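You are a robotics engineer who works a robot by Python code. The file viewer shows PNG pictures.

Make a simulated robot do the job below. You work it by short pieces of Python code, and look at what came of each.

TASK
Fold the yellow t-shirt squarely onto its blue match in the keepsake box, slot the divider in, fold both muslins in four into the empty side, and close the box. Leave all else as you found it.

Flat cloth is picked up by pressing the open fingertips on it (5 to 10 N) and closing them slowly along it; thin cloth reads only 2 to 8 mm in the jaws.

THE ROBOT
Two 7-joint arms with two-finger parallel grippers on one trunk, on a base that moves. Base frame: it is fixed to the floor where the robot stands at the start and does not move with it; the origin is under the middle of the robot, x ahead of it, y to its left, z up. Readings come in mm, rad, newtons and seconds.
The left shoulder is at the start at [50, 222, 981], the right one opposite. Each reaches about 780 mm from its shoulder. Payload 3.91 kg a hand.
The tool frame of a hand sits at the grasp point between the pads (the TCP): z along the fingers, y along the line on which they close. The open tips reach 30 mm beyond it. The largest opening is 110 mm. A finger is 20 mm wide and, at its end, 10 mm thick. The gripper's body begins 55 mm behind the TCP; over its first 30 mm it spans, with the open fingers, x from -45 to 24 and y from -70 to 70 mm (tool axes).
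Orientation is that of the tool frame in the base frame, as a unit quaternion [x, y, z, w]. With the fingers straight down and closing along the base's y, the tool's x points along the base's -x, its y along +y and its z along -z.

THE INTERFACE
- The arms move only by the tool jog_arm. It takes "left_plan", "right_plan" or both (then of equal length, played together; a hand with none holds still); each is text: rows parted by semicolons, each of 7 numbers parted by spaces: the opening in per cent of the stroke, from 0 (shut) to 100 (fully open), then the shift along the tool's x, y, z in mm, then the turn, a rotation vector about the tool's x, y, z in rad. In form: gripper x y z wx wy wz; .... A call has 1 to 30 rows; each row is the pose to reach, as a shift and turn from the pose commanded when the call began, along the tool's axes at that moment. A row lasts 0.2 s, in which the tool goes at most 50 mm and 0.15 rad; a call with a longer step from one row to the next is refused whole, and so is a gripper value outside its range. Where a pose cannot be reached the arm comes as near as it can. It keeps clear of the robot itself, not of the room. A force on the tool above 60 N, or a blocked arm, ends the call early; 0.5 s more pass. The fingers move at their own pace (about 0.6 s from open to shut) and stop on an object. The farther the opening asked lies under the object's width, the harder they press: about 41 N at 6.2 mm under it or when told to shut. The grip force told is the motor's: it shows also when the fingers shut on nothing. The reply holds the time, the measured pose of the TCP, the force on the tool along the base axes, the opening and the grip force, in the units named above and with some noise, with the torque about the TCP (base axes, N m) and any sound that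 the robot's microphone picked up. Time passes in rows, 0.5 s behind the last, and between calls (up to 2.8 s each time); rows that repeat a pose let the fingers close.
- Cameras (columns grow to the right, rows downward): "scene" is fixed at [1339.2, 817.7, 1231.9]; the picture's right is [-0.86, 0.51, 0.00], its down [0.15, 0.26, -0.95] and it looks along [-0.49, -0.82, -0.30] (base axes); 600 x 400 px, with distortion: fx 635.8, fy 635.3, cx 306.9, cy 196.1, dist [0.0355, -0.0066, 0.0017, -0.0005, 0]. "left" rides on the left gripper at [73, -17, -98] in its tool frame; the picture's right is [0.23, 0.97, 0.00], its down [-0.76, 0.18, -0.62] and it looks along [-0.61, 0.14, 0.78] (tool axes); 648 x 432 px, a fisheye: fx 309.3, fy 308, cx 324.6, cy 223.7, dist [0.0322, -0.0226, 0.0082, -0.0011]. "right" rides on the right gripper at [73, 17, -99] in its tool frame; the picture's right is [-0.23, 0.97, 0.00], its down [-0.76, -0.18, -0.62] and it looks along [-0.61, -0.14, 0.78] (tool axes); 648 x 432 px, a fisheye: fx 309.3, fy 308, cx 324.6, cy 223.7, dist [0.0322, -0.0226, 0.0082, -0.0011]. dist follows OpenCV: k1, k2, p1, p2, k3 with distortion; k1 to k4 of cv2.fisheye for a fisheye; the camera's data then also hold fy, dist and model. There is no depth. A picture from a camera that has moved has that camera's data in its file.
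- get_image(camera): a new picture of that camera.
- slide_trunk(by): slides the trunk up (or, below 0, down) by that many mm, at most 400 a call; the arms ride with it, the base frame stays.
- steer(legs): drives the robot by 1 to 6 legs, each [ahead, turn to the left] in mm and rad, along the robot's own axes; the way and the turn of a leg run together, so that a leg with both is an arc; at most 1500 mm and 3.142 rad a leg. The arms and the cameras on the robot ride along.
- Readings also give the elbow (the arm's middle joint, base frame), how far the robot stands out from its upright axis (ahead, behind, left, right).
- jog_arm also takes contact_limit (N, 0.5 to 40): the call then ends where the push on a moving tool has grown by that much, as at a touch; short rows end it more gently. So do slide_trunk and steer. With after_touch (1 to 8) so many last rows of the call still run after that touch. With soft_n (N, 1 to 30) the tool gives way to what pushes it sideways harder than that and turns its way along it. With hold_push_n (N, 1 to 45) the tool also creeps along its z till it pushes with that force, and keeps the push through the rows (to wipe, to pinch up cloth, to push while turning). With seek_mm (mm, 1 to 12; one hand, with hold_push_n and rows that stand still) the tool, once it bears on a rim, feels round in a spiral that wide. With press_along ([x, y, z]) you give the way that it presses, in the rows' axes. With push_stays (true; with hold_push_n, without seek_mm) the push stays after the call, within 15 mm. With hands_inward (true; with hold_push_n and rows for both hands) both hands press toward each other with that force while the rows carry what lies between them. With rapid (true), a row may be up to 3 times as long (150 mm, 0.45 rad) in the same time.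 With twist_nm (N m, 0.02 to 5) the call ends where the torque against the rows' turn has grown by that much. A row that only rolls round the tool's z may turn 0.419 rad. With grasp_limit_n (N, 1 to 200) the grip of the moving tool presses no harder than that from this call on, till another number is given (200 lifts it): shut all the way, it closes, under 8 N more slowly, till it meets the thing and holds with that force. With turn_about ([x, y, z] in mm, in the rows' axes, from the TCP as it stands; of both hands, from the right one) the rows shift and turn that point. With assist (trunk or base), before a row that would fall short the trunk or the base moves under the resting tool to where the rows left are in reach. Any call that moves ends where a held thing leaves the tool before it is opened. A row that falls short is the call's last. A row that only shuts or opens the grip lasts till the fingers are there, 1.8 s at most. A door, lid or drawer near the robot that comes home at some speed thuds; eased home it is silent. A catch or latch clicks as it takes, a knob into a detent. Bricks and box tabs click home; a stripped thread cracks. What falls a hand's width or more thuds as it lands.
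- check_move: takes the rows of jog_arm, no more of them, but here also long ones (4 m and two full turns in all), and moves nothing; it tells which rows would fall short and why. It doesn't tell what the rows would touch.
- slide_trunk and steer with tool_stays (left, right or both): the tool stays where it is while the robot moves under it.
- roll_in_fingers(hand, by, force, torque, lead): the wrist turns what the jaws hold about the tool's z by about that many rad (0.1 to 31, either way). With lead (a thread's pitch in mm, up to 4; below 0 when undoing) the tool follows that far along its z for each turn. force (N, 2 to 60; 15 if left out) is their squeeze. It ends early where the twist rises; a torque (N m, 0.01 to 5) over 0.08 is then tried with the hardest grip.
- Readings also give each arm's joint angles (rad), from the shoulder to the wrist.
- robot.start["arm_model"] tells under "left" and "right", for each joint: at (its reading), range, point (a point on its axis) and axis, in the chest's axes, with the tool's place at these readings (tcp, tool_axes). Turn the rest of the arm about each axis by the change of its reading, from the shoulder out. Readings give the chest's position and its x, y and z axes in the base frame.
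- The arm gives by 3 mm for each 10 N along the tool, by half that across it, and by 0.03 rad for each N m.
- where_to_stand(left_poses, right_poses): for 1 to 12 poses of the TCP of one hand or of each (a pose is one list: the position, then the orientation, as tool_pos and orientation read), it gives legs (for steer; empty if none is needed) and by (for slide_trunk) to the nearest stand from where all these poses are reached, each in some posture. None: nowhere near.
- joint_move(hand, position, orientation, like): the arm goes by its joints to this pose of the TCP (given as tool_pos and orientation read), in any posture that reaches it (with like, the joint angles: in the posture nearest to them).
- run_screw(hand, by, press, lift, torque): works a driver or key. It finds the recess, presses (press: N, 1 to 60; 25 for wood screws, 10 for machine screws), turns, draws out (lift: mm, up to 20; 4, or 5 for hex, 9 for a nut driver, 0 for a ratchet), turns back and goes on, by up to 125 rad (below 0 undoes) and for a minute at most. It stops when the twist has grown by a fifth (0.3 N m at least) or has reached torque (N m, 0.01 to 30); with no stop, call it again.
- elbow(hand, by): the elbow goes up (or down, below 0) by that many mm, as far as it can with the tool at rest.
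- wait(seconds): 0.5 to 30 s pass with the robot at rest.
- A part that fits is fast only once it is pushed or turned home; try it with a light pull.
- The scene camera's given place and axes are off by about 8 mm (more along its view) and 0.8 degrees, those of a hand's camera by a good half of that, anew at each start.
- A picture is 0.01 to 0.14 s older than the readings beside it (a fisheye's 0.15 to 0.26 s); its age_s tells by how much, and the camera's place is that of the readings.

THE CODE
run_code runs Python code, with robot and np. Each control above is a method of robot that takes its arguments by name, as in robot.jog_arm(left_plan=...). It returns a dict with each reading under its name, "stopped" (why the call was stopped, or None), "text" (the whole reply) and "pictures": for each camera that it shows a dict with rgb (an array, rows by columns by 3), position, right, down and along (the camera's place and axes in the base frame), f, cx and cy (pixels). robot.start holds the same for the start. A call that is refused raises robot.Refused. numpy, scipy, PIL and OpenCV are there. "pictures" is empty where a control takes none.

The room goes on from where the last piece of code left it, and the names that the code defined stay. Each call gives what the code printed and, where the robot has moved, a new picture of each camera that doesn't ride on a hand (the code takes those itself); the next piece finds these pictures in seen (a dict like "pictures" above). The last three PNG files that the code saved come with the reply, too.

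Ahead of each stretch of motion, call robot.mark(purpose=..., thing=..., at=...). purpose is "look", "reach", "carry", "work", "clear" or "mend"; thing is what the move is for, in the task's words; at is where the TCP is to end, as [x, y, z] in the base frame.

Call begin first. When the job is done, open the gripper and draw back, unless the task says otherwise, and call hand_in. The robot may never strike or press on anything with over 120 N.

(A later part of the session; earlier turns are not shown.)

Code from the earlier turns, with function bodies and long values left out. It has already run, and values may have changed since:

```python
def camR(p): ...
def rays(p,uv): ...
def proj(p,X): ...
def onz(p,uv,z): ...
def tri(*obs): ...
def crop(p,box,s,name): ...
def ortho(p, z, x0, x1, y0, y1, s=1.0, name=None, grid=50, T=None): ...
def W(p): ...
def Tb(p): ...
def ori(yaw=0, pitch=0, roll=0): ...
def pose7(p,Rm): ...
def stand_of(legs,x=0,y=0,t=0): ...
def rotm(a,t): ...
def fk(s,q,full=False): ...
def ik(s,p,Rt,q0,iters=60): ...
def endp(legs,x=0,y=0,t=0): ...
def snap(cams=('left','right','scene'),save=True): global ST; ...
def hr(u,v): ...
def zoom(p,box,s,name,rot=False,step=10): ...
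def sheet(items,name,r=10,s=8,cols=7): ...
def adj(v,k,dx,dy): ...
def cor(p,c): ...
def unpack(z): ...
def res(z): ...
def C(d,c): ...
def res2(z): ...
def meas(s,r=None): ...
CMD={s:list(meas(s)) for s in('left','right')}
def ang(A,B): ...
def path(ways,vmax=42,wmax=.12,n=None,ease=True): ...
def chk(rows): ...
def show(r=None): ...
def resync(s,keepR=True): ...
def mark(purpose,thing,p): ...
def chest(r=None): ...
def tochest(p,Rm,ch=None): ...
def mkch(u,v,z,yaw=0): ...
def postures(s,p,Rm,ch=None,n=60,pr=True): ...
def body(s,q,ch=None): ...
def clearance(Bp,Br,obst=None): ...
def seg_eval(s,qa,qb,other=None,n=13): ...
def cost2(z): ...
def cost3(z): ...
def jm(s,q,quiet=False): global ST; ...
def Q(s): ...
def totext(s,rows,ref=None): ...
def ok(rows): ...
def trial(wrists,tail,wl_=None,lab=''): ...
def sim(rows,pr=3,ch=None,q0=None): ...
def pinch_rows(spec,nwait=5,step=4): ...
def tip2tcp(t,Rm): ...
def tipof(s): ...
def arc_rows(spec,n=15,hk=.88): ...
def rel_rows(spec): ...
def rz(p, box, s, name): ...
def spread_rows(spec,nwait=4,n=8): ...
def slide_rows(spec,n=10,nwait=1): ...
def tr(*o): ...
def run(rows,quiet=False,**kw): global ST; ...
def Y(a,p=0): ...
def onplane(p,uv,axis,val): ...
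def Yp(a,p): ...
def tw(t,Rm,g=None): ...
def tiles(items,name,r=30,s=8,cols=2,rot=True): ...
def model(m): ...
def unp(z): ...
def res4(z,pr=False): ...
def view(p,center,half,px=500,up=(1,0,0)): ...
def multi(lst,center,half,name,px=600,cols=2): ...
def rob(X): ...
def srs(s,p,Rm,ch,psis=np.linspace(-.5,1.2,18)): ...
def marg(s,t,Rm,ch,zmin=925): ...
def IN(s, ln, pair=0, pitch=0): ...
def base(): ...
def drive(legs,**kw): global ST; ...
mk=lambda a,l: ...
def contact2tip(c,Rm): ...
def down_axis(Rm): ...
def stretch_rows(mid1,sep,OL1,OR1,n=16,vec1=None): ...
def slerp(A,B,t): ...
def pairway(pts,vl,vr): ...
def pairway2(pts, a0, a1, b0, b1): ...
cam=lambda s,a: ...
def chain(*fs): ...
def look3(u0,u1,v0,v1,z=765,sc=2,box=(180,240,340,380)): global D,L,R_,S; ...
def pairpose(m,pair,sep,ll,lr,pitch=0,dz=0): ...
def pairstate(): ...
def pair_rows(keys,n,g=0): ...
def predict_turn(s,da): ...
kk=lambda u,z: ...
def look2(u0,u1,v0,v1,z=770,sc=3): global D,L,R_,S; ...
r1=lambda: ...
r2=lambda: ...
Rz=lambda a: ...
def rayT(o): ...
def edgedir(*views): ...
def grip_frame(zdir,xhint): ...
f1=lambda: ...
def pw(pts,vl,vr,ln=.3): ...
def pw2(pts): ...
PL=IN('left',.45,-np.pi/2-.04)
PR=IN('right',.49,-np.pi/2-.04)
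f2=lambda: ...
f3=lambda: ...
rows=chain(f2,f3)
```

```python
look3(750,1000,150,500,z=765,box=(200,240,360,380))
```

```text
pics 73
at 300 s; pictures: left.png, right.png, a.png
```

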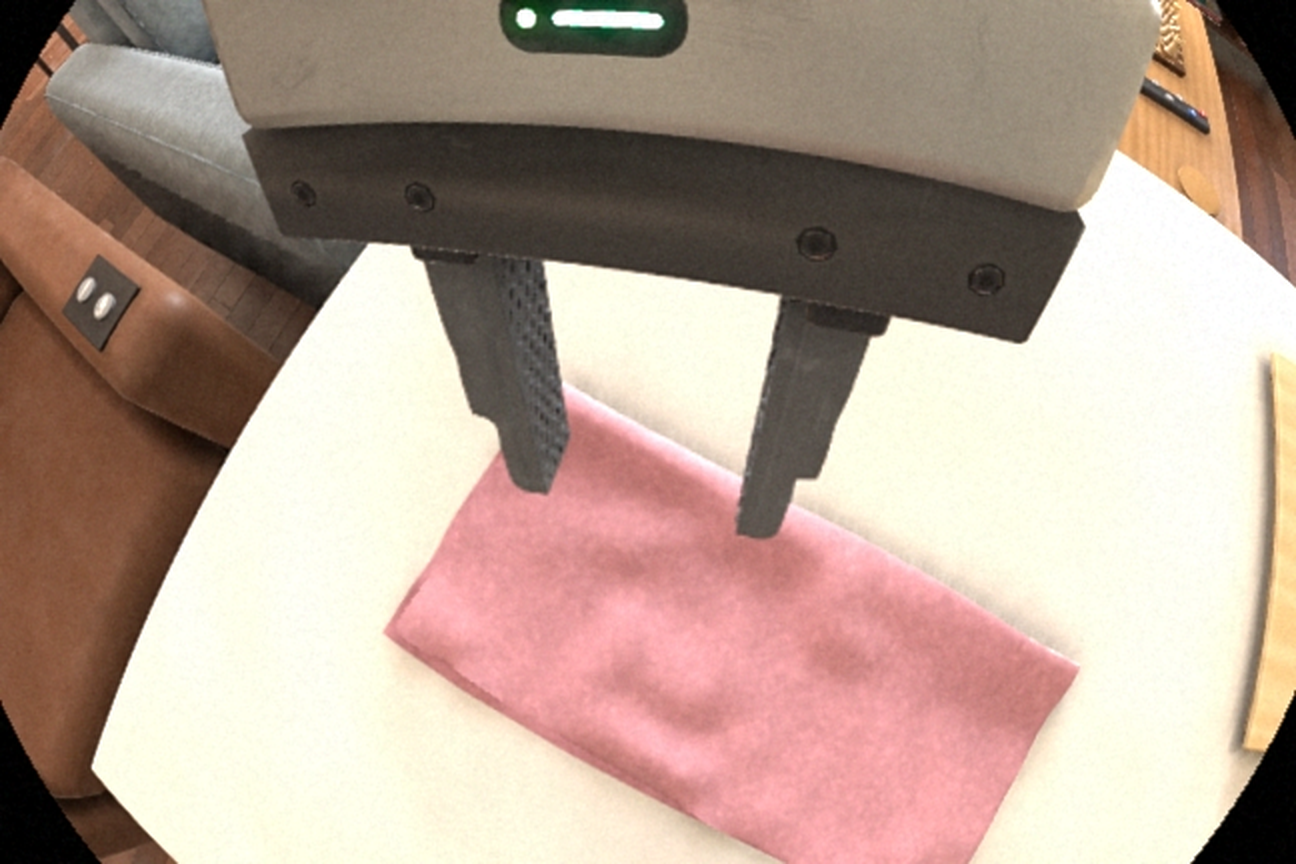

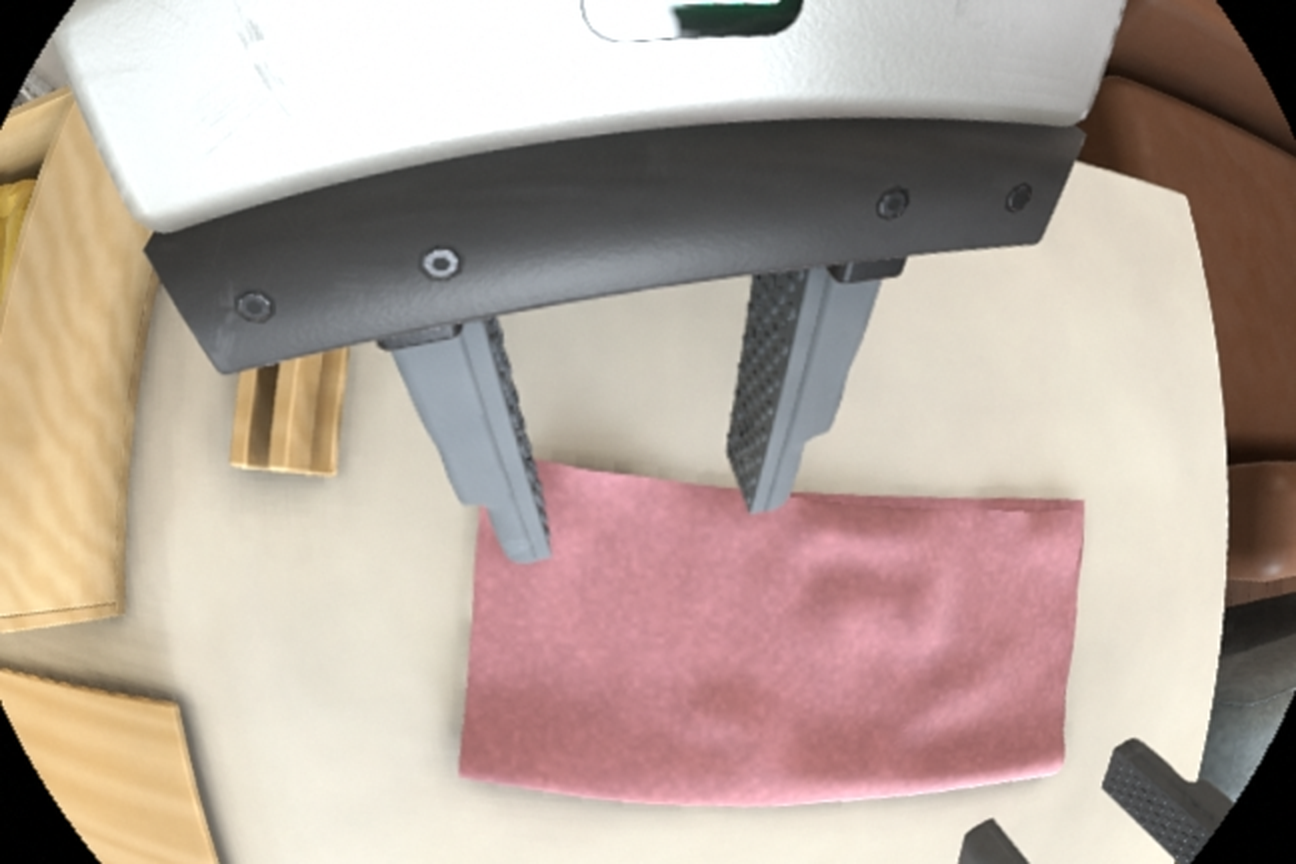

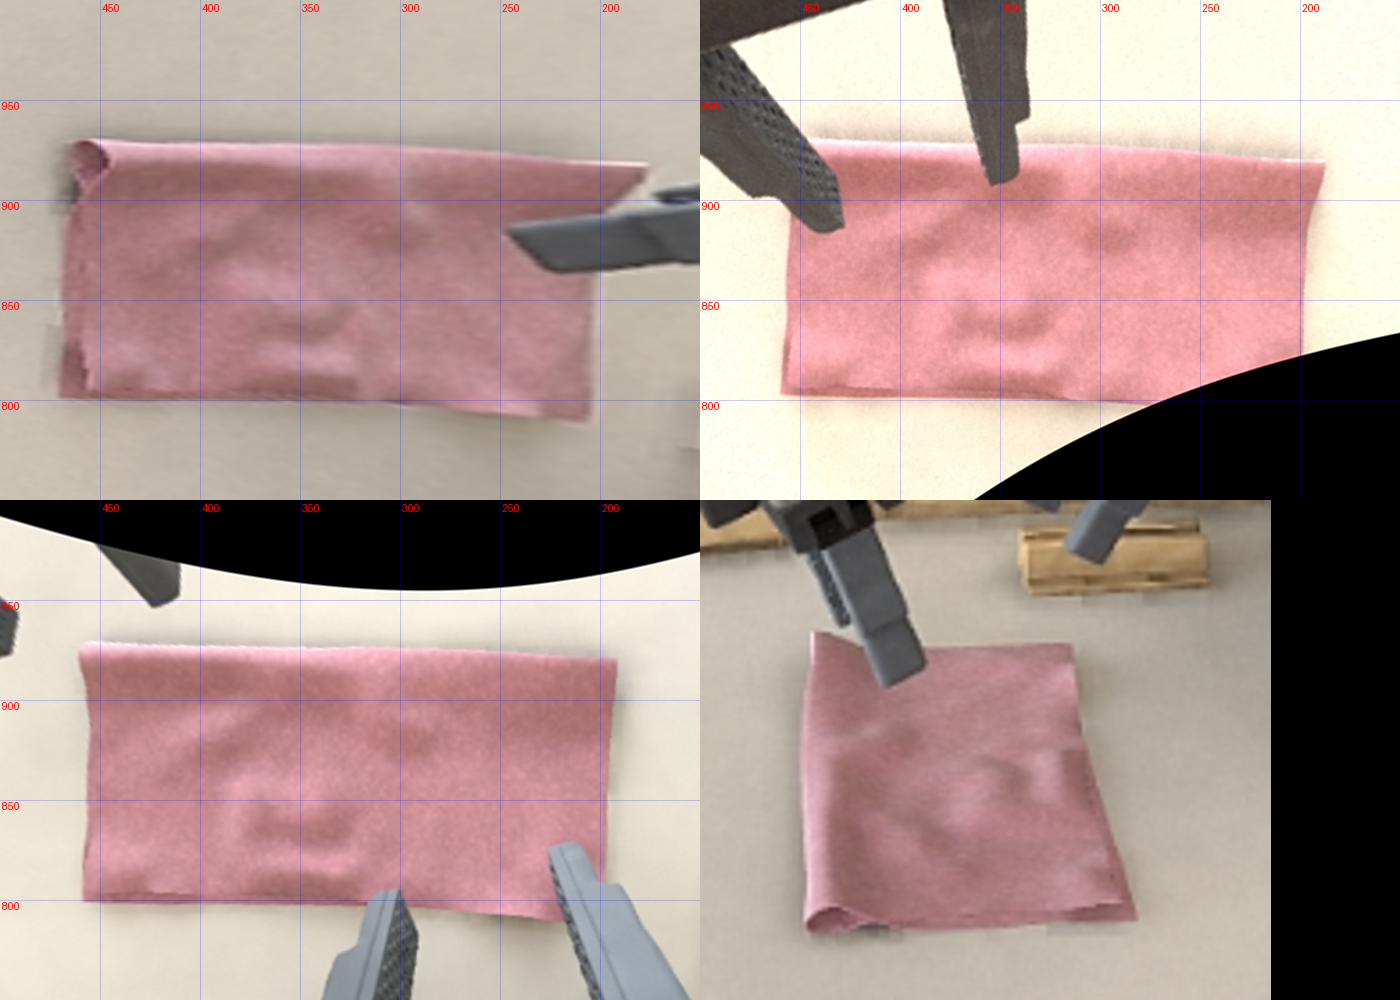

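```python
PL=IN('left',.45,-np.pi/2-.037); PR=IN('right',.49,-np.pi/2-.037)
tl=contact2tip((912,325,767.5),PL); trr=contact2tip((812,328.7,766.5),PR); print(tl,trr)
rows=path({'left':[tw(tl+[1,8,45],PL,56),tw(tl,PL,56)],'right':[tw(trr+[-2,-9,45],PR,56),tw(trr,PR,56)]},vmax=26,wmax=.12)
sim(rows,3)
if ok(rows):
    mark('reach','pink muslin',rows['left'][-1][0]); r=run(rows)
    if not r['stopped'] and all(np.linalg.norm(meas(s)[0]-rows[s][-1][0])<4 for s in CMD):
        pa=(np.array(down_axis(PL))+np.array(down_axis(PR))); pa/=np.linalg.norm(pa)
        rows=pinch_rows({'left':None,'right':None},nwait=4,step=4.3)
        mark('work','pink muslin',CMD['left'][0]); run(rows,hold_push_n=8,press_along=[float(x) for x in pa])
```

```text
[903.45 325.32 771.63] [820.38 328.39 770.97]
left 0 [908. 377. 875.] [ 1.77  0.49 -1.7   1.06 -1.13  1.89 -2.47] elbow [ 703.  498. 1033.] 0 0.0
left 3 [917. 329. 833.] [ 1.69  0.27 -1.75  0.92 -1.19  1.93 -2.67] elbow [ 735.  441. 1014.] 0 0.0
left 5 [916. 325. 799.] [ 1.63  0.26 -1.77  0.93 -1.21  1.87 -2.67] elbow [737. 440. 997.] 0 0.0
right 0 [793. 272. 873.] [ 2.24 -0.19 -1.89  1.73 -1.45  1.25  1.78] elbow [ 743.    8. 1157.] 0 0.0
right 3 [805. 324. 832.] [ 2.06 -0.37 -1.92  1.42 -1.49  1.31  1.95] elbow [ 748.   59. 1103.] 0 0.0
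right 5 [806. 329. 797.] [ 1.87 -0.37 -1.88  1.39 -1.68  1.39  1.98] elbow [ 765.   62. 1056.] 0 0.0
check 6 rows: every row is in reach
left  pos [916.4 325.4 798.3] err [-0.1  0.5 -0.3] aerr 0.002 F [ 0.3 -0.2 -0.3] grip 54.8 0.0N elbow [737. 440. 995.] q [1.63, 0.264, -1.758, 0.929, -1.22, 1.874, -2.667]
right pos [805.9 328.  796. ] err [-0.4 -0.9 -1.4] aerr 0.002 F [0.6 0.1 0.8] grip 54.8 0.0N elbow [ 760.   64. 1066.] q [1.913, -0.382, -1.918, 1.401, -1.63, 1.347, 1.984]
stopped: None | chest [444. 109. 982.] | time_s: 301.8 / left joints allow a turn about the tool's z of: [0.349, -5.76] / right joints allow a turn about the tool's z of: [1.047, -4.887]
left  pos [916.8 324.9 792.6] err [ 0.3  0.1 -6. ] aerr 0.005 F [-0.6 -0.4  7.6] grip 3.6 7.6N elbow [738. 438. 991.] q [1.616, 0.257, -1.758, 0.909, -1.225, 1.871, -2.677]
right pos [805.8 328.6 792.8] err [-0.5 -0.3 -4.6] aerr 0.009 F [1.  0.2 8.5] grip 8.2 38.2N elbow [ 759.   67. 1063.] q [1.908, -0.394, -1.929, 1.393, -1.637, 1.347, 1.993]
stopped: None | chest [443. 108. 982.] | time_s: 310.3 / left joints allow a turn about the tool's z of: [0.349, -5.76] / right joints allow a turn about the tool's z of: [1.047, -4.887]
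at 310 s; pictures: scene
```

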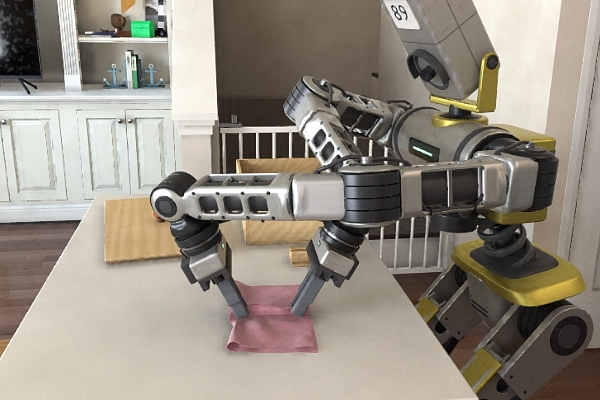

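```python
look3(750,1000,150,500,z=763,box=(200,240,360,380))
```

```text
pics 74
at 310 s; pictures: left.png, right.png, a.png
```

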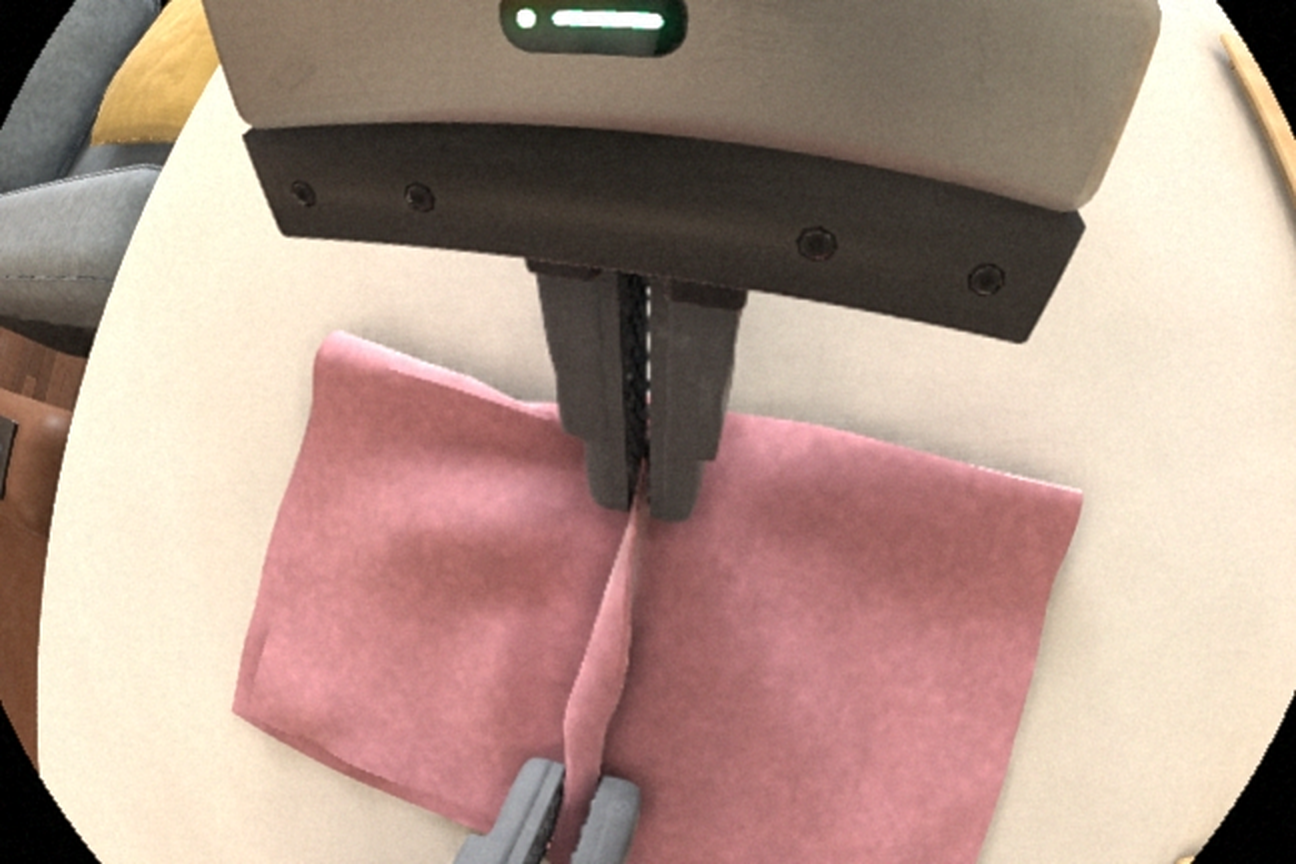

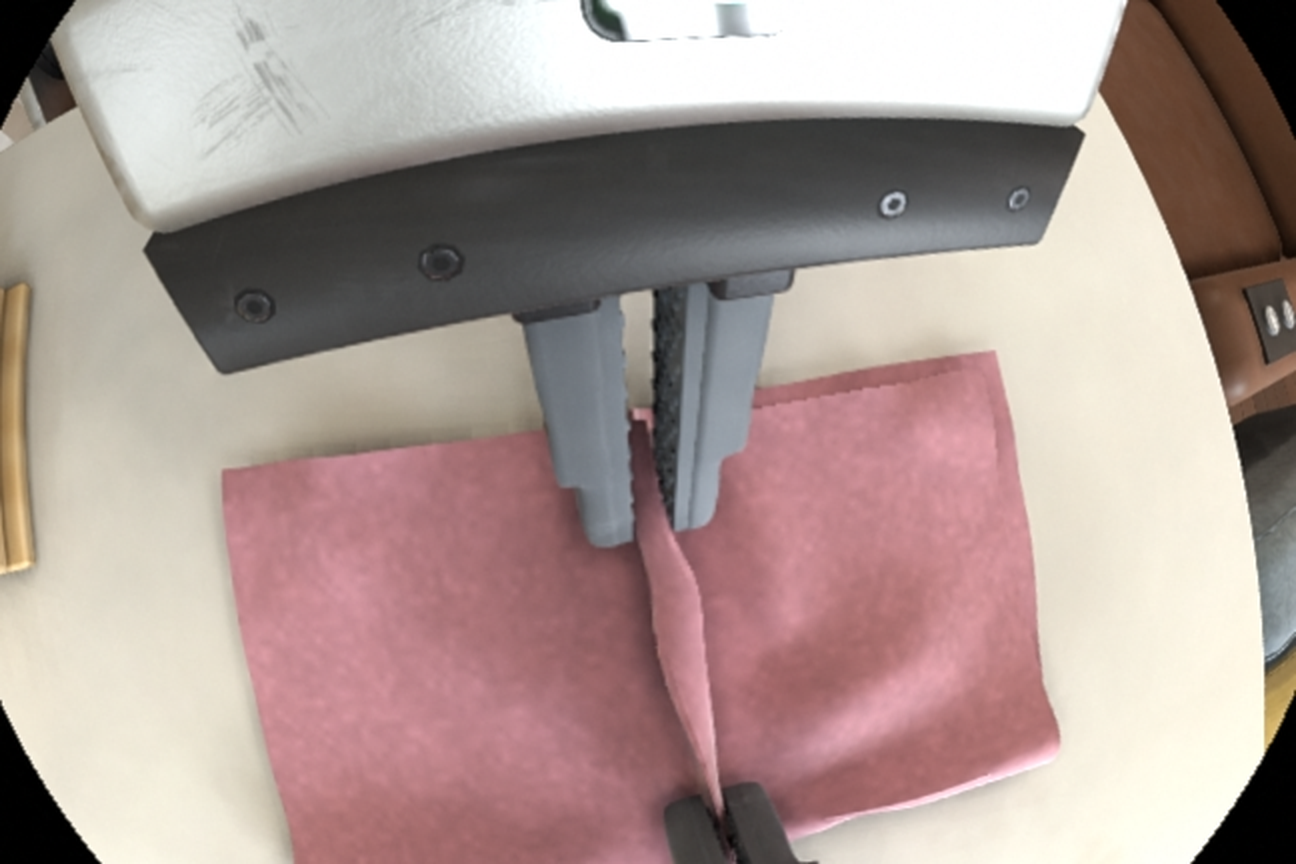

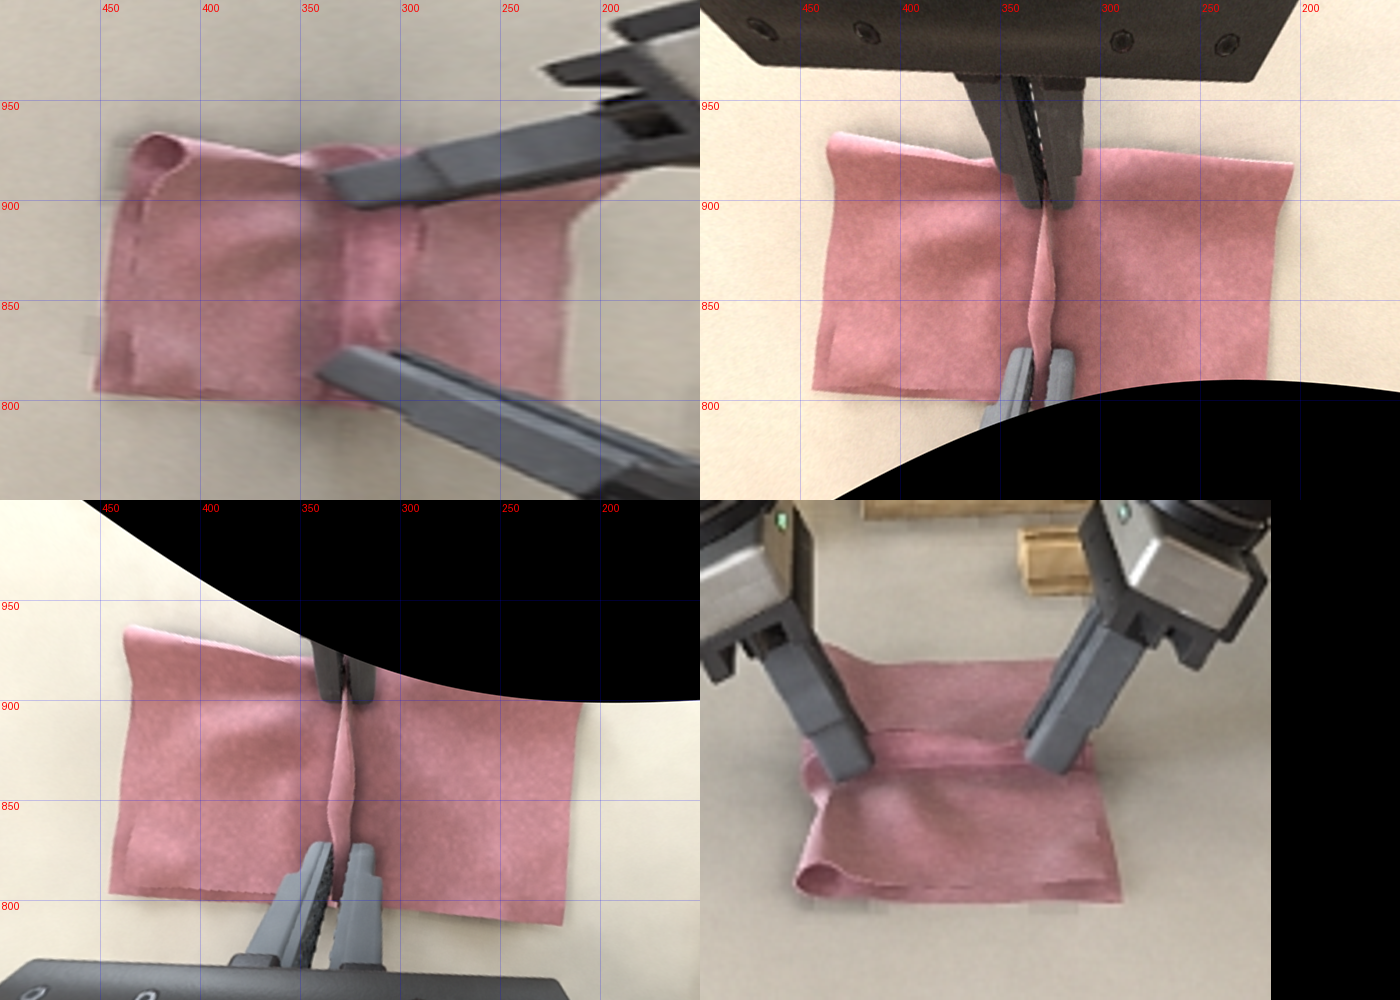

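```python
m,pr,sep=pairstate(); print(m,pr,sep)
f0=lambda:rel_rows({s:[((0,0,2),0),((0,0,6),0)] for s in CMD})
def f1():
    m,pr,sp=pairstate()
    return path({s:[(CMD[s][0]+[0,0,40],None,0),(CMD[s][0]+[-4,-3,125],None,0)] for s in CMD},vmax=19,ease=False)
def f2():
    m,pr,sp=pairstate()
    return pair_rows([(m,pr,sep,.45,.49,0),((858,270,965),-1.05,sep,.46,.48,0),((865,160,1012),-.2,sep,.47,.47,0)],15)
rows=chain(f0,f1,f2); sim(rows,5)
if ok(rows):
    mark('work','pink muslin',rows['left'][-1][0]); run(rows,grasp_limit_n=200)
```

```text
[862.04 326.85 765.16] -1.6077760258207592 83.15867932345556
left 0 [917. 325. 794.] [ 1.62  0.26 -1.76  0.92 -1.23  1.87 -2.67] elbow [737. 439. 993.] 0 0.0
left 5 [916. 324. 869.] [ 1.77  0.25 -1.77  0.9  -1.13  1.98 -2.67] elbow [ 733.  435. 1035.] 0 0.0
left 10 [912. 317. 946.] [ 2.03  0.17 -2.13  0.8  -0.71  1.98 -2.63] elbow [ 719.  411. 1103.] 0 0.0
left 15 [ 902.  289. 1001.] [ 2.16  0.22 -2.16  0.88 -0.46  1.89 -2.07] elbow [ 696.  424. 1137.] 0 0.0
left 20 [ 884.  241. 1033.] [ 2.35  0.3  -2.19  1.16 -0.31  1.57 -1.49] elbow [ 657.  440. 1177.] 0 0.0
left 23 [ 876.  214. 1039.] [ 2.43  0.3  -2.22  1.29 -0.27  1.41 -1.26] elbow [ 641.  438. 1194.] 0 0.0
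right 0 [806. 329. 794.] [ 1.85 -0.37 -1.88  1.39 -1.69  1.4   1.98] elbow [ 765.   62. 1052.] 0 0.0
right 5 [806. 328. 869.] [ 1.98 -0.33 -1.74  1.38 -1.6   1.5   1.89] elbow [ 759.   51. 1088.] 0 0.0
right 10 [803. 304. 946.] [ 2.09 -0.18 -1.6   1.49 -1.53  1.56  1.7 ] elbow [ 764.    9. 1125.] 0 0.0
right 15 [ 814.  223. 1001.] [ 2.07  0.23 -1.44  1.79 -1.47  1.49  1.14] elbow [ 788. -111. 1126.] 0 0.0
right 20 [ 840.  139. 1033.] [ 1.96  0.55 -1.27  1.82 -1.28  1.51  0.38] elbow [ 788. -204. 1087.] 0 0.0
right 23 [ 854.  106. 1039.] [ 1.9   0.64 -1.21  1.76 -1.19  1.57  0.06] elbow [ 784. -226. 1070.] 0 0.0
check 24 rows: every row is in reach
left  pos [ 876.1  214.5 1035.1] err [ 0.1  0.4 -3.6] aerr 0.004 F [1.5 2.1 0.6] grip 3.0 4.1N elbow [ 655.  458. 1169.] q [2.32, 0.365, -2.014, 1.297, -0.45, 1.45, -1.14]
right pos [ 853.7  105.7 1036.2] err [-0.3 -0.2 -2.5] aerr 0.006 F [0.4 2.3 1.1] grip 3.0 16.3N elbow [ 786. -226. 1068.] q [1.895, 0.639, -1.204, 1.773, -1.194, 1.578, 0.059]
stopped: None | chest [444. 109. 981.] | time_s: 315.6 / left joints allow a turn about the tool's z of: [2.094, -4.363] / right joints allow a turn about the tool's z of: [3.665, -3.142]
at 316 s; pictures: scene
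```

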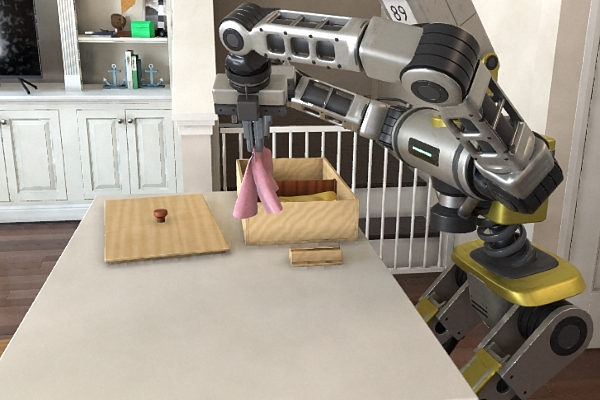

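```python
D=snap(); uv=proj(C(D,'scene'),W(pairstate()[0]))[0].astype(int); zoom(D['scene'],(uv[0]-55,uv[1]-25,uv[0]+55,uv[1]+105),8,'a.png')
```

```text
pics 75
at 317 s; pictures: left.png, right.png, a.png
```

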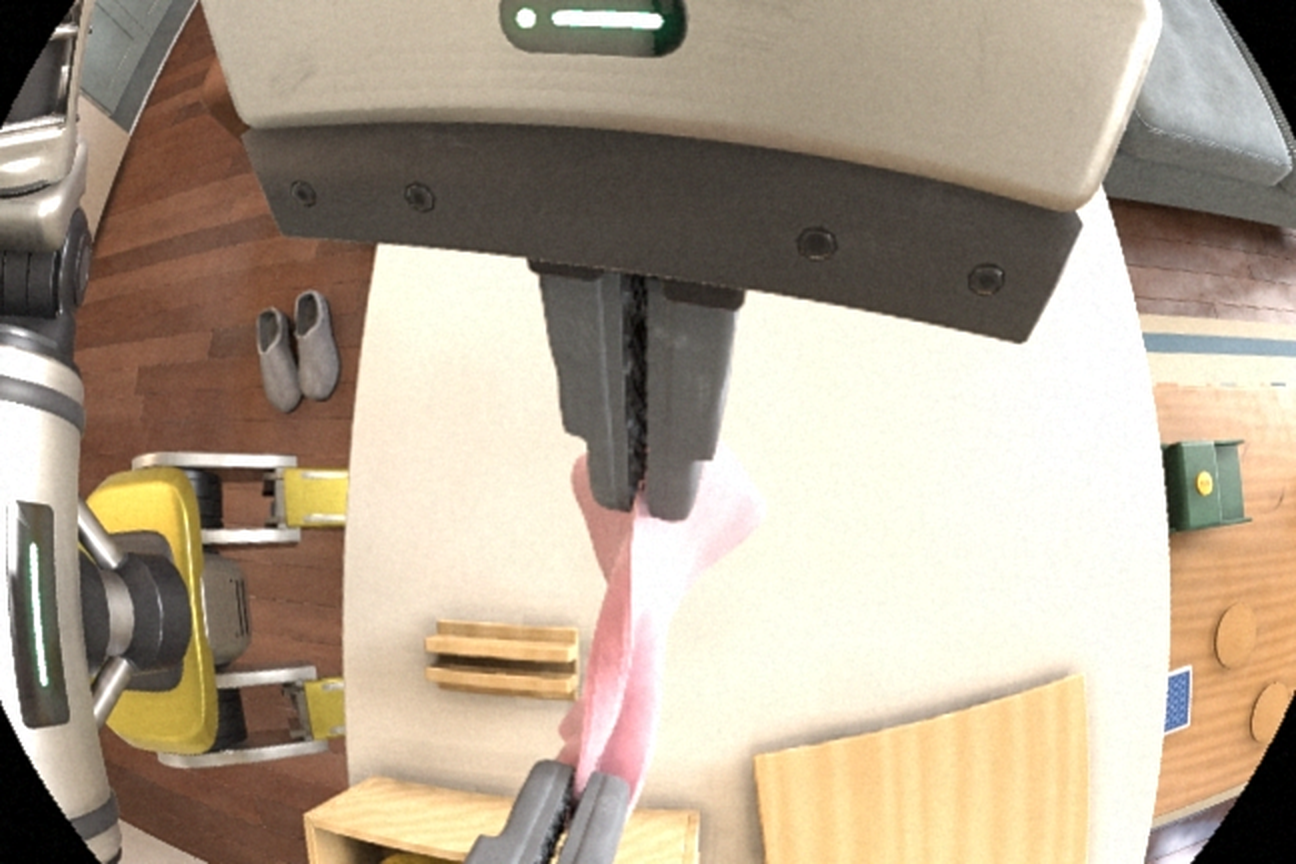

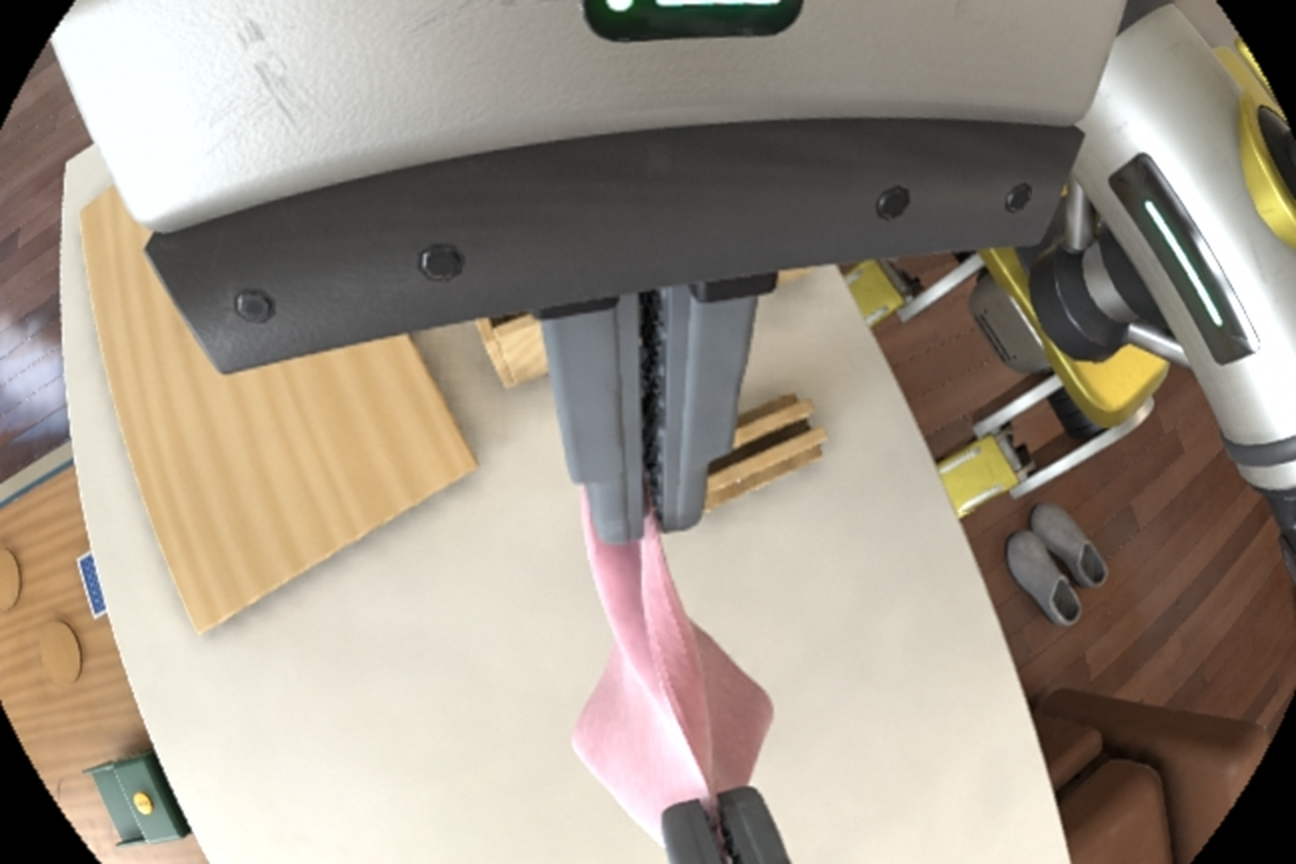

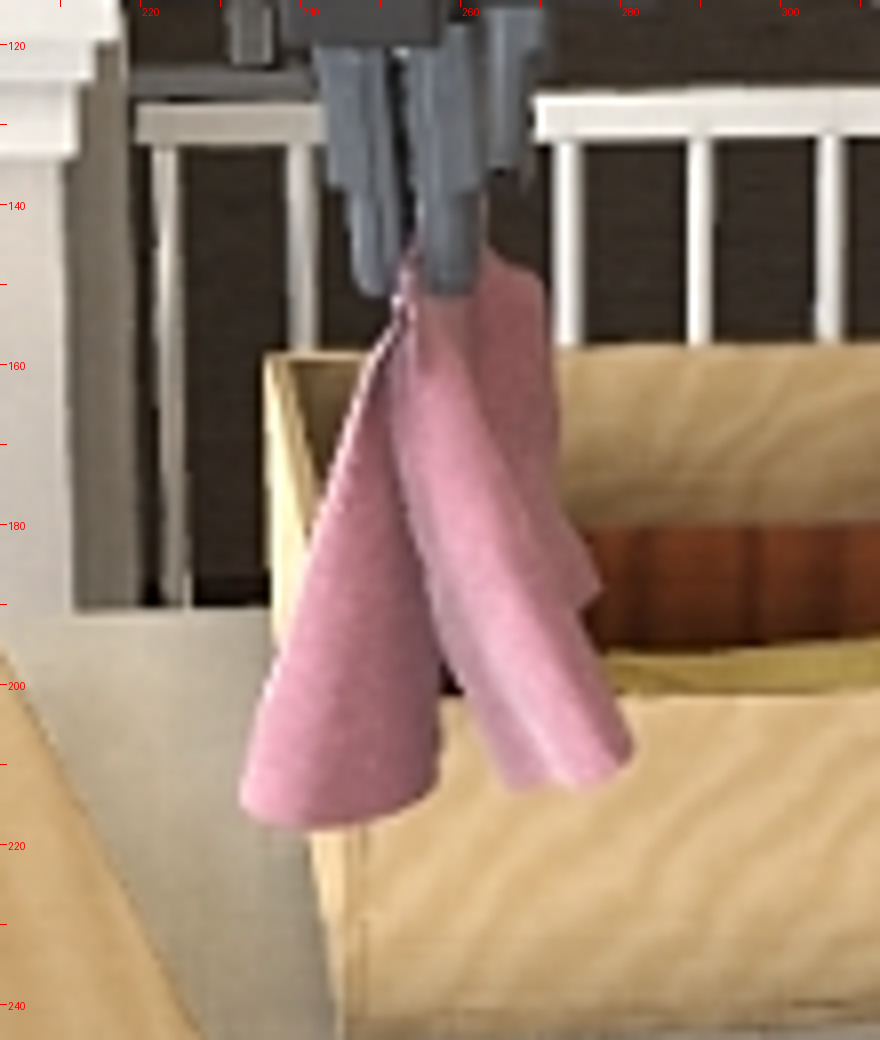

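```python
for (u,v,z,pt) in [(935,-200,960,.3),(930,-302,900,.3),(930,-302,900,.45),(870,-302,888,.3),(800,-302,850,.15),(752,-302,808,0),(752,-302,920,0)]:
    a,b=pairpose((u,v,z),0,83,.47,.47,pt)
    print(u,v,z,pt,[(h,round(float(marg('left',a[0]+30*a[1][:,2],a[1],mkch(443.8,108.5,981,h))),2),round(float(marg('right',b[0]+30*b[1][:,2],b[1],mkch(443.8,108.5,981,h))),2)) for h in (-.3,-.35,-.4,-.45,-.5)])
```

```text
935 -200 960 0.3 [(-0.3, 0.45, 0.57), (-0.35, 0.52, 0.58), (-0.4, 0.6, 0.55), (-0.45, 0.67, 0.53), (-0.5, 0.74, 0.5)]
930 -302 900 0.3 [(-0.3, 0.02, 0.5), (-0.35, 0.13, 0.48), (-0.4, 0.23, 0.37), (-0.45, 0.32, -1.0), (-0.5, 0.4, -1.0)]
930 -302 900 0.45 [(-0.3, 0.08, 0.65), (-0.35, 0.17, 0.66), (-0.4, 0.25, 0.63), (-0.45, 0.34, 0.61), (-0.5, 0.42, 0.44)]
870 -302 888 0.3 [(-0.3, 0.11, 0.56), (-0.35, 0.18, 0.59), (-0.4, 0.26, 0.57), (-0.45, 0.34, 0.58), (-0.5, 0.41, 0.54)]
800 -302 850 0.15 [(-0.3, 0.12, 0.51), (-0.35, 0.19, 0.55), (-0.4, 0.26, 0.54), (-0.45, 0.32, 0.52), (-0.5, 0.39, 0.55)]
752 -302 808 0 [(-0.3, 0.11, 0.47), (-0.35, 0.18, 0.5), (-0.4, 0.25, 0.49), (-0.45, 0.31, 0.51), (-0.5, 0.38, 0.5)]
752 -302 920 0 [(-0.3, 0.09, 0.31), (-0.35, 0.16, 0.3), (-0.4, 0.23, 0.33), (-0.45, 0.29, 0.32), (-0.5, 0.36, 0.33)]
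at 317 s; pictures: none, as the robot has not moved
```

```python
da=-.435-base()[2]
mark('carry','pink muslin',predict_turn('left',da)); drive([[0,da]])
m,pr,sp=pairstate(); print(m,pr,sp); sep=83.
rows=pair_rows([(m,pr,sep,.47,.47,0),((905,-150,1003),-.45,sep,.47,.47,.22),((940,-235,965),-.15,sep,.47,.47,.4),((932,-300,897),0.005,sep,.47,.47,.43)],14)
print([np.round((a[0]+30*a[1][:,2]+b[0]+30*b[1][:,2])/2).tolist() for a,b in zip(rows['left'],rows['right'])])
sim(rows,4); ok(rows)
```

```text
left  pos [ 861.6  -45.5 1034.8] err [ 0.5  0.4 -3.9] aerr 0.005 F [1.5 0.9 0.8] grip 3.0 4.2N elbow [ 815.  280. 1168.] q [2.318, 0.365, -2.012, 1.297, -0.452, 1.452, -1.141]
right pos [ 782.2 -123.2 1036.1] err [-0.2  0.1 -2.6] aerr 0.006 F [ 1.3  1.4 -0.3] grip 3.0 16.1N elbow [ 540. -361. 1068.] q [1.895, 0.639, -1.204, 1.772, -1.196, 1.578, 0.059]
stopped: None | chest [444. 109. 981.] | time_s: 318.8
base [443.91 108.59  -0.44]
[ 821.86  -84.32 1008.7 ] -0.7971180582726329 83.91386959674367
[[834.0, -90.0, 1009.0], [856.0, -104.0, 1008.0], [876.0, -119.0, 1007.0], [893.0, -134.0, 1005.0], [906.0, -151.0, 1003.0], [918.0, -171.0, 998.0], [929.0, -192.0, 989.0], [937.0, -214.0, 978.0], [940.0, -234.0, 966.0], [940.0, -252.0, 952.0], [939.0, -269.0, 936.0], [937.0, -285.0, 917.0], [934.0, -296.0, 903.0], [932.0, -300.0, 897.0]]
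left 0 [ 871.  -50. 1035.] [ 2.32  0.36 -2.02  1.28 -0.47  1.42 -1.13] elbow [ 815.  279. 1168.] 0 0.0
left 4 [ 924.  -99. 1029.] [ 2.33  0.28 -2.12  1.24 -0.58  1.12 -0.93] elbow [ 807.  257. 1175.] 0 0.0
left 8 [ 938. -178.  990.] [ 2.35  0.   -2.29  1.19 -0.7   0.8  -0.54] elbow [ 778.  183. 1180.] 0 0.0
left 12 [ 923. -240.  928.] [ 2.25 -0.27 -2.42  1.04 -0.73  0.7  -0.26] elbow [ 752.  108. 1148.] 0 0.0
left 13 [ 921. -245.  921.] [ 2.24 -0.29 -2.43  1.02 -0.73  0.7  -0.25] elbow [ 750.  103. 1144.] 0 0.0
right 0 [ 795. -130. 1035.] [ 1.88  0.62 -1.21  1.72 -1.22  1.58 -0.02] elbow [ 545. -358. 1065.] 0 0.0
right 4 [ 877. -199. 1029.] [ 1.81  0.54 -1.21  1.33 -1.32  1.58 -0.72] elbow [ 570. -345. 1051.] 0 0.0
right 8 [ 921. -287.  990.] [ 1.71  0.51 -1.18  0.96 -1.34  1.55 -1.42] elbow [ 582. -343. 1026.] 0 0.0
right 12 [ 922. -351.  928.] [ 1.63  0.48 -1.17  0.65 -1.32  1.59 -1.88] elbow [ 592. -337. 1004.] 0 0.0
right 13 [ 921. -355.  921.] [ 1.62  0.48 -1.17  0.64 -1.31  1.59 -1.9 ] elbow [ 592. -338. 1002.] 0 0.0
check 14 rows: every row is in reach
at 319 s; pictures: scene
```

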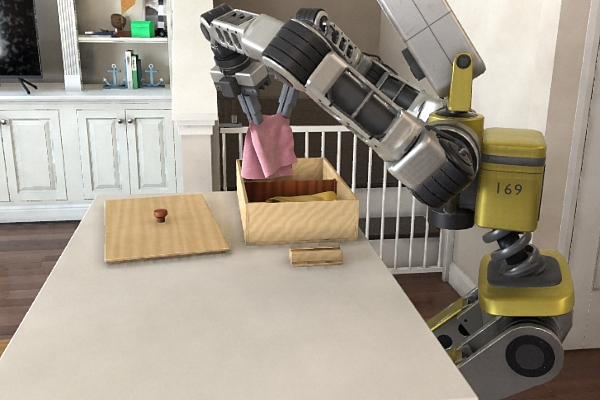

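```python
mark('carry','pink muslin',rows['left'][-1][0]); run(rows)
```

```text
left  pos [ 919.2 -245.6  921.5] err [-1.4 -0.6  0.2] aerr 0.006 F [2.  0.4 0.4] grip 3.0 4.3N elbow [ 784.  119. 1120.] q [2.108, -0.18, -2.143, 1.03, -1.159, 0.841, -0.093]
right pos [ 921.3 -355.9  921.7] err [ 0.2 -0.8  0.4] aerr 0.007 F [-0.8  0.2 -0.4] grip 3.0 16.2N elbow [ 592. -337. 1002.] q [1.618, 0.473, -1.162, 0.632, -1.326, 1.595, -1.906]
stopped: None | chest [444. 109. 981.] | time_s: 322.1 / left joints allow a turn about the tool's z of: [2.967, -2.967] / right joints allow a turn about the tool's z of: [4.887, -1.047]
at 322 s; pictures: scene
```

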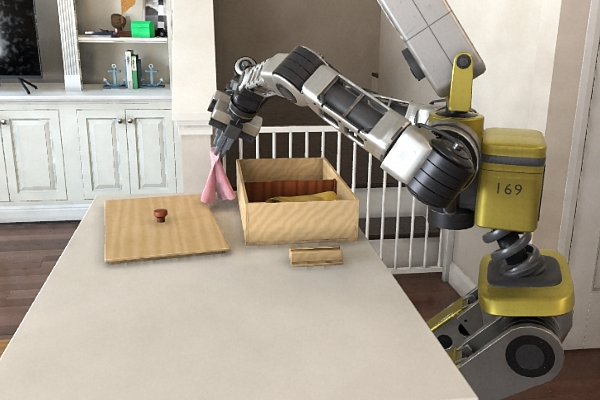

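```python
D=snap(); zoom(D['scene'],(160,90,320,250),6,'a.png')
```

```text
pics 76
at 323 s; pictures: left.png, right.png, a.png
```

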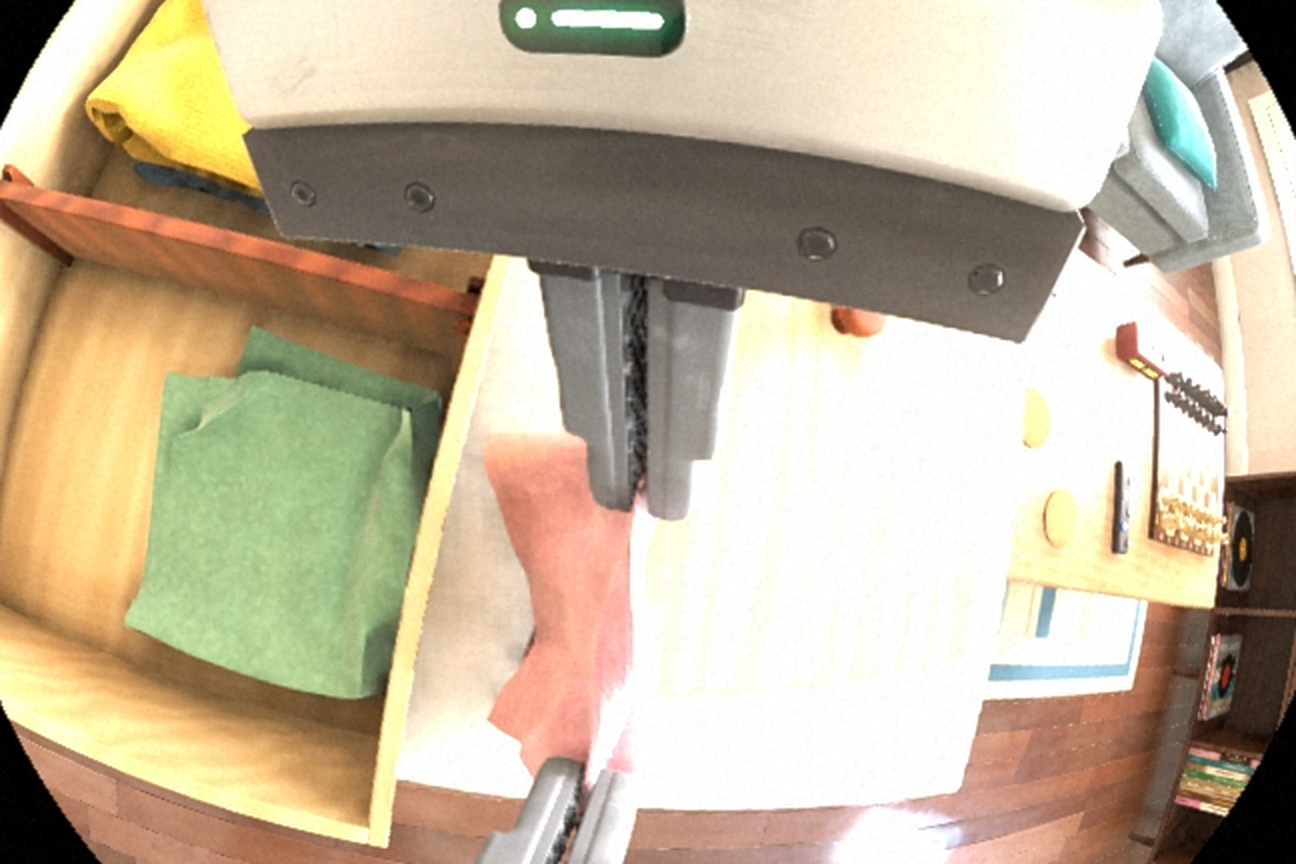

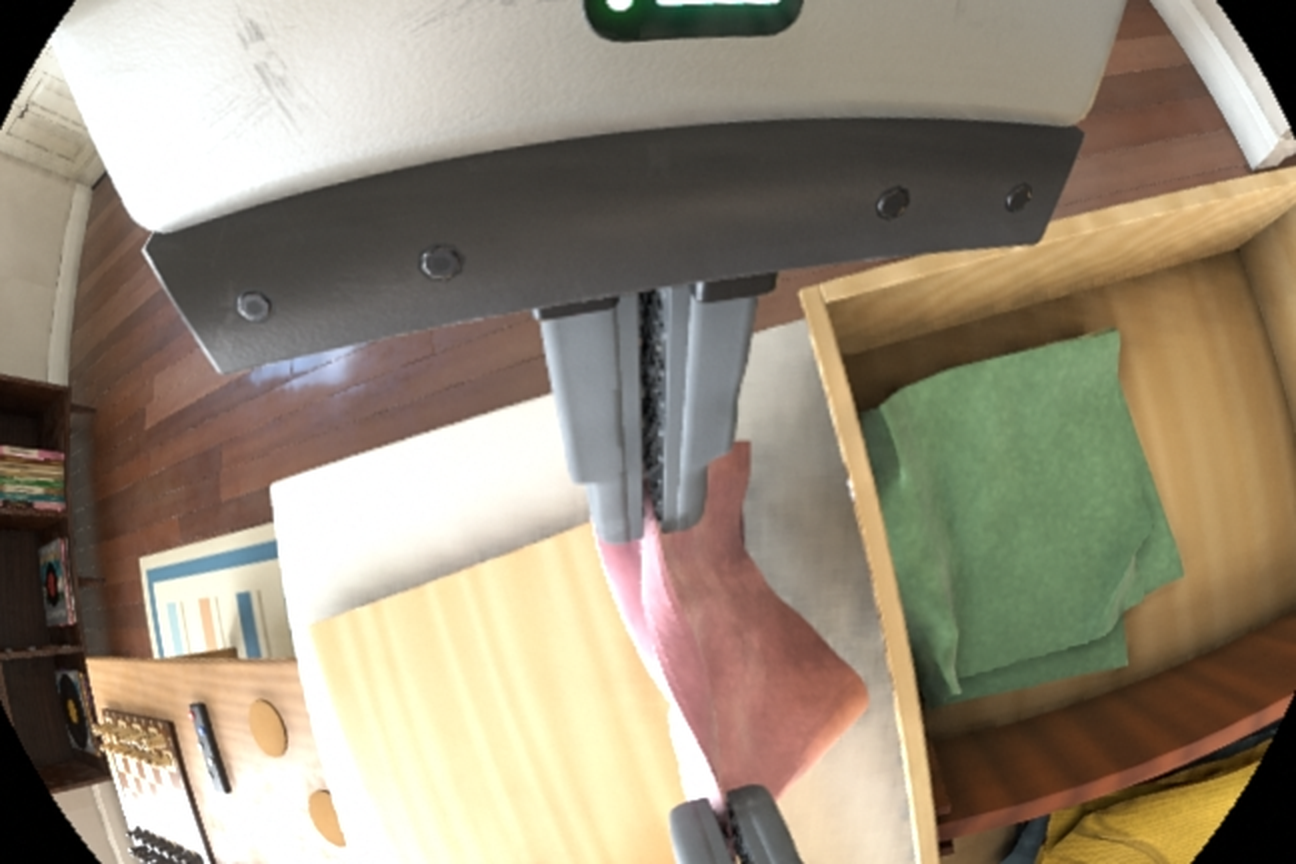

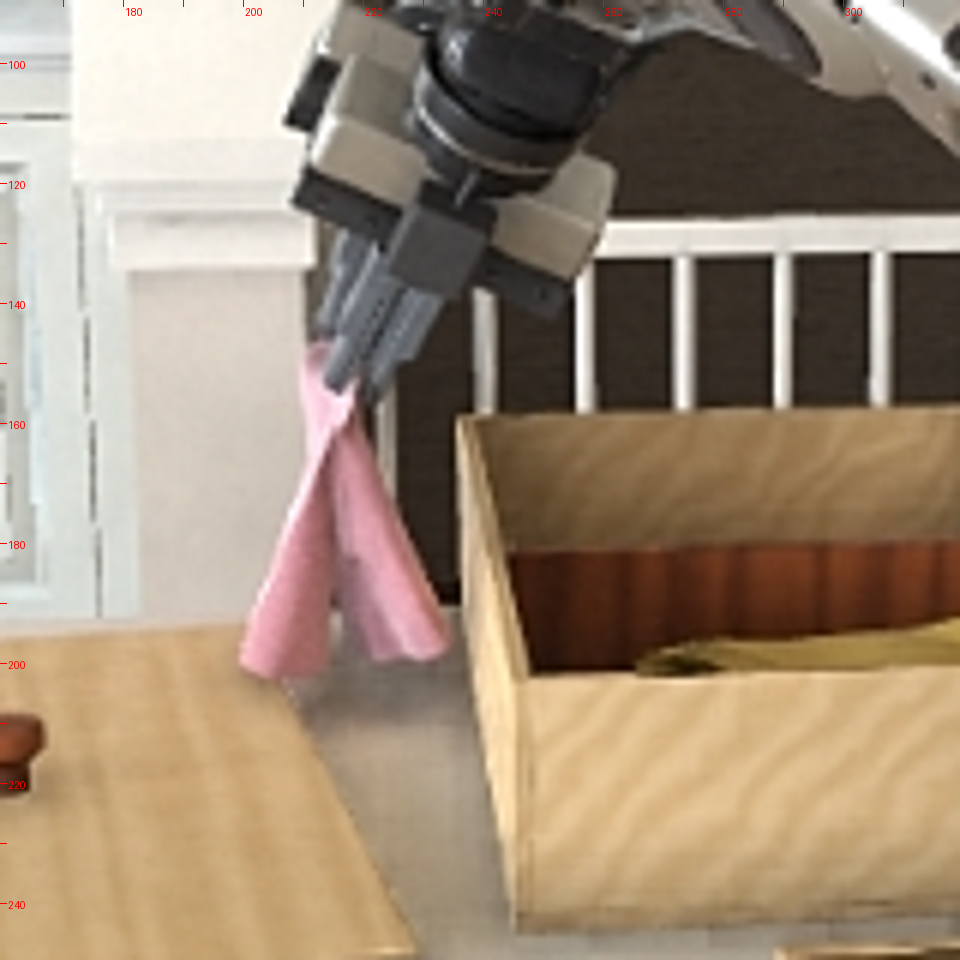

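```python
m,pr,sp=pairstate()
kp=lambda u,z,pt:((u,-302,z),0.005,sep,.47,.47,pt)
rows=pair_rows([(m,pr,sep,.47,.47,.43),kp(880,888,.36),kp(830,866,.25),kp(790,836,.12),kp(765,816,.03),kp(750,808,0)],16)
print([np.round((a[0]+30*a[1][:,2])[[0,2]]).tolist() for a in rows['left']])
if ok(rows):
    mark('carry','pink muslin',rows['left'][-1][0]); run(rows)
```

```text
[[925.0, 896.0], [910.0, 895.0], [896.0, 892.0], [883.0, 889.0], [869.0, 885.0], [856.0, 879.0], [843.0, 873.0], [830.0, 866.0], [819.0, 859.0], [807.0, 850.0], [796.0, 841.0], [785.0, 832.0], [774.0, 823.0], [762.0, 815.0], [754.0, 810.0], [750.0, 808.0]]
check 16 rows: every row is in reach
left  pos [ 748.2 -246.9  834.7] err [-1.5  0.  -0. ] aerr 0.006 F [1.8 1.6 0.7] grip 3.0 4.1N elbow [ 780.  105. 1109.] q [2.066, -0.222, -2.066, 1.363, -1.038, 0.698, 0.258]
right pos [ 750.6 -358.   836.1] err [ 0.3 -0.9  1.4] aerr 0.009 F [ 1.   2.2 -0.7] grip 2.6 16.0N elbow [ 470. -402.  957.] q [1.403, 0.941, -1.222, 1.33, -1.246, 1.772, -1.566]
stopped: None | chest [444. 108. 982.] | time_s: 326.7 / left joints allow a turn about the tool's z of: [3.316, -1.745] / right joints allow a turn about the tool's z of: [4.712, -1.396]
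at 327 s; pictures: scene
```

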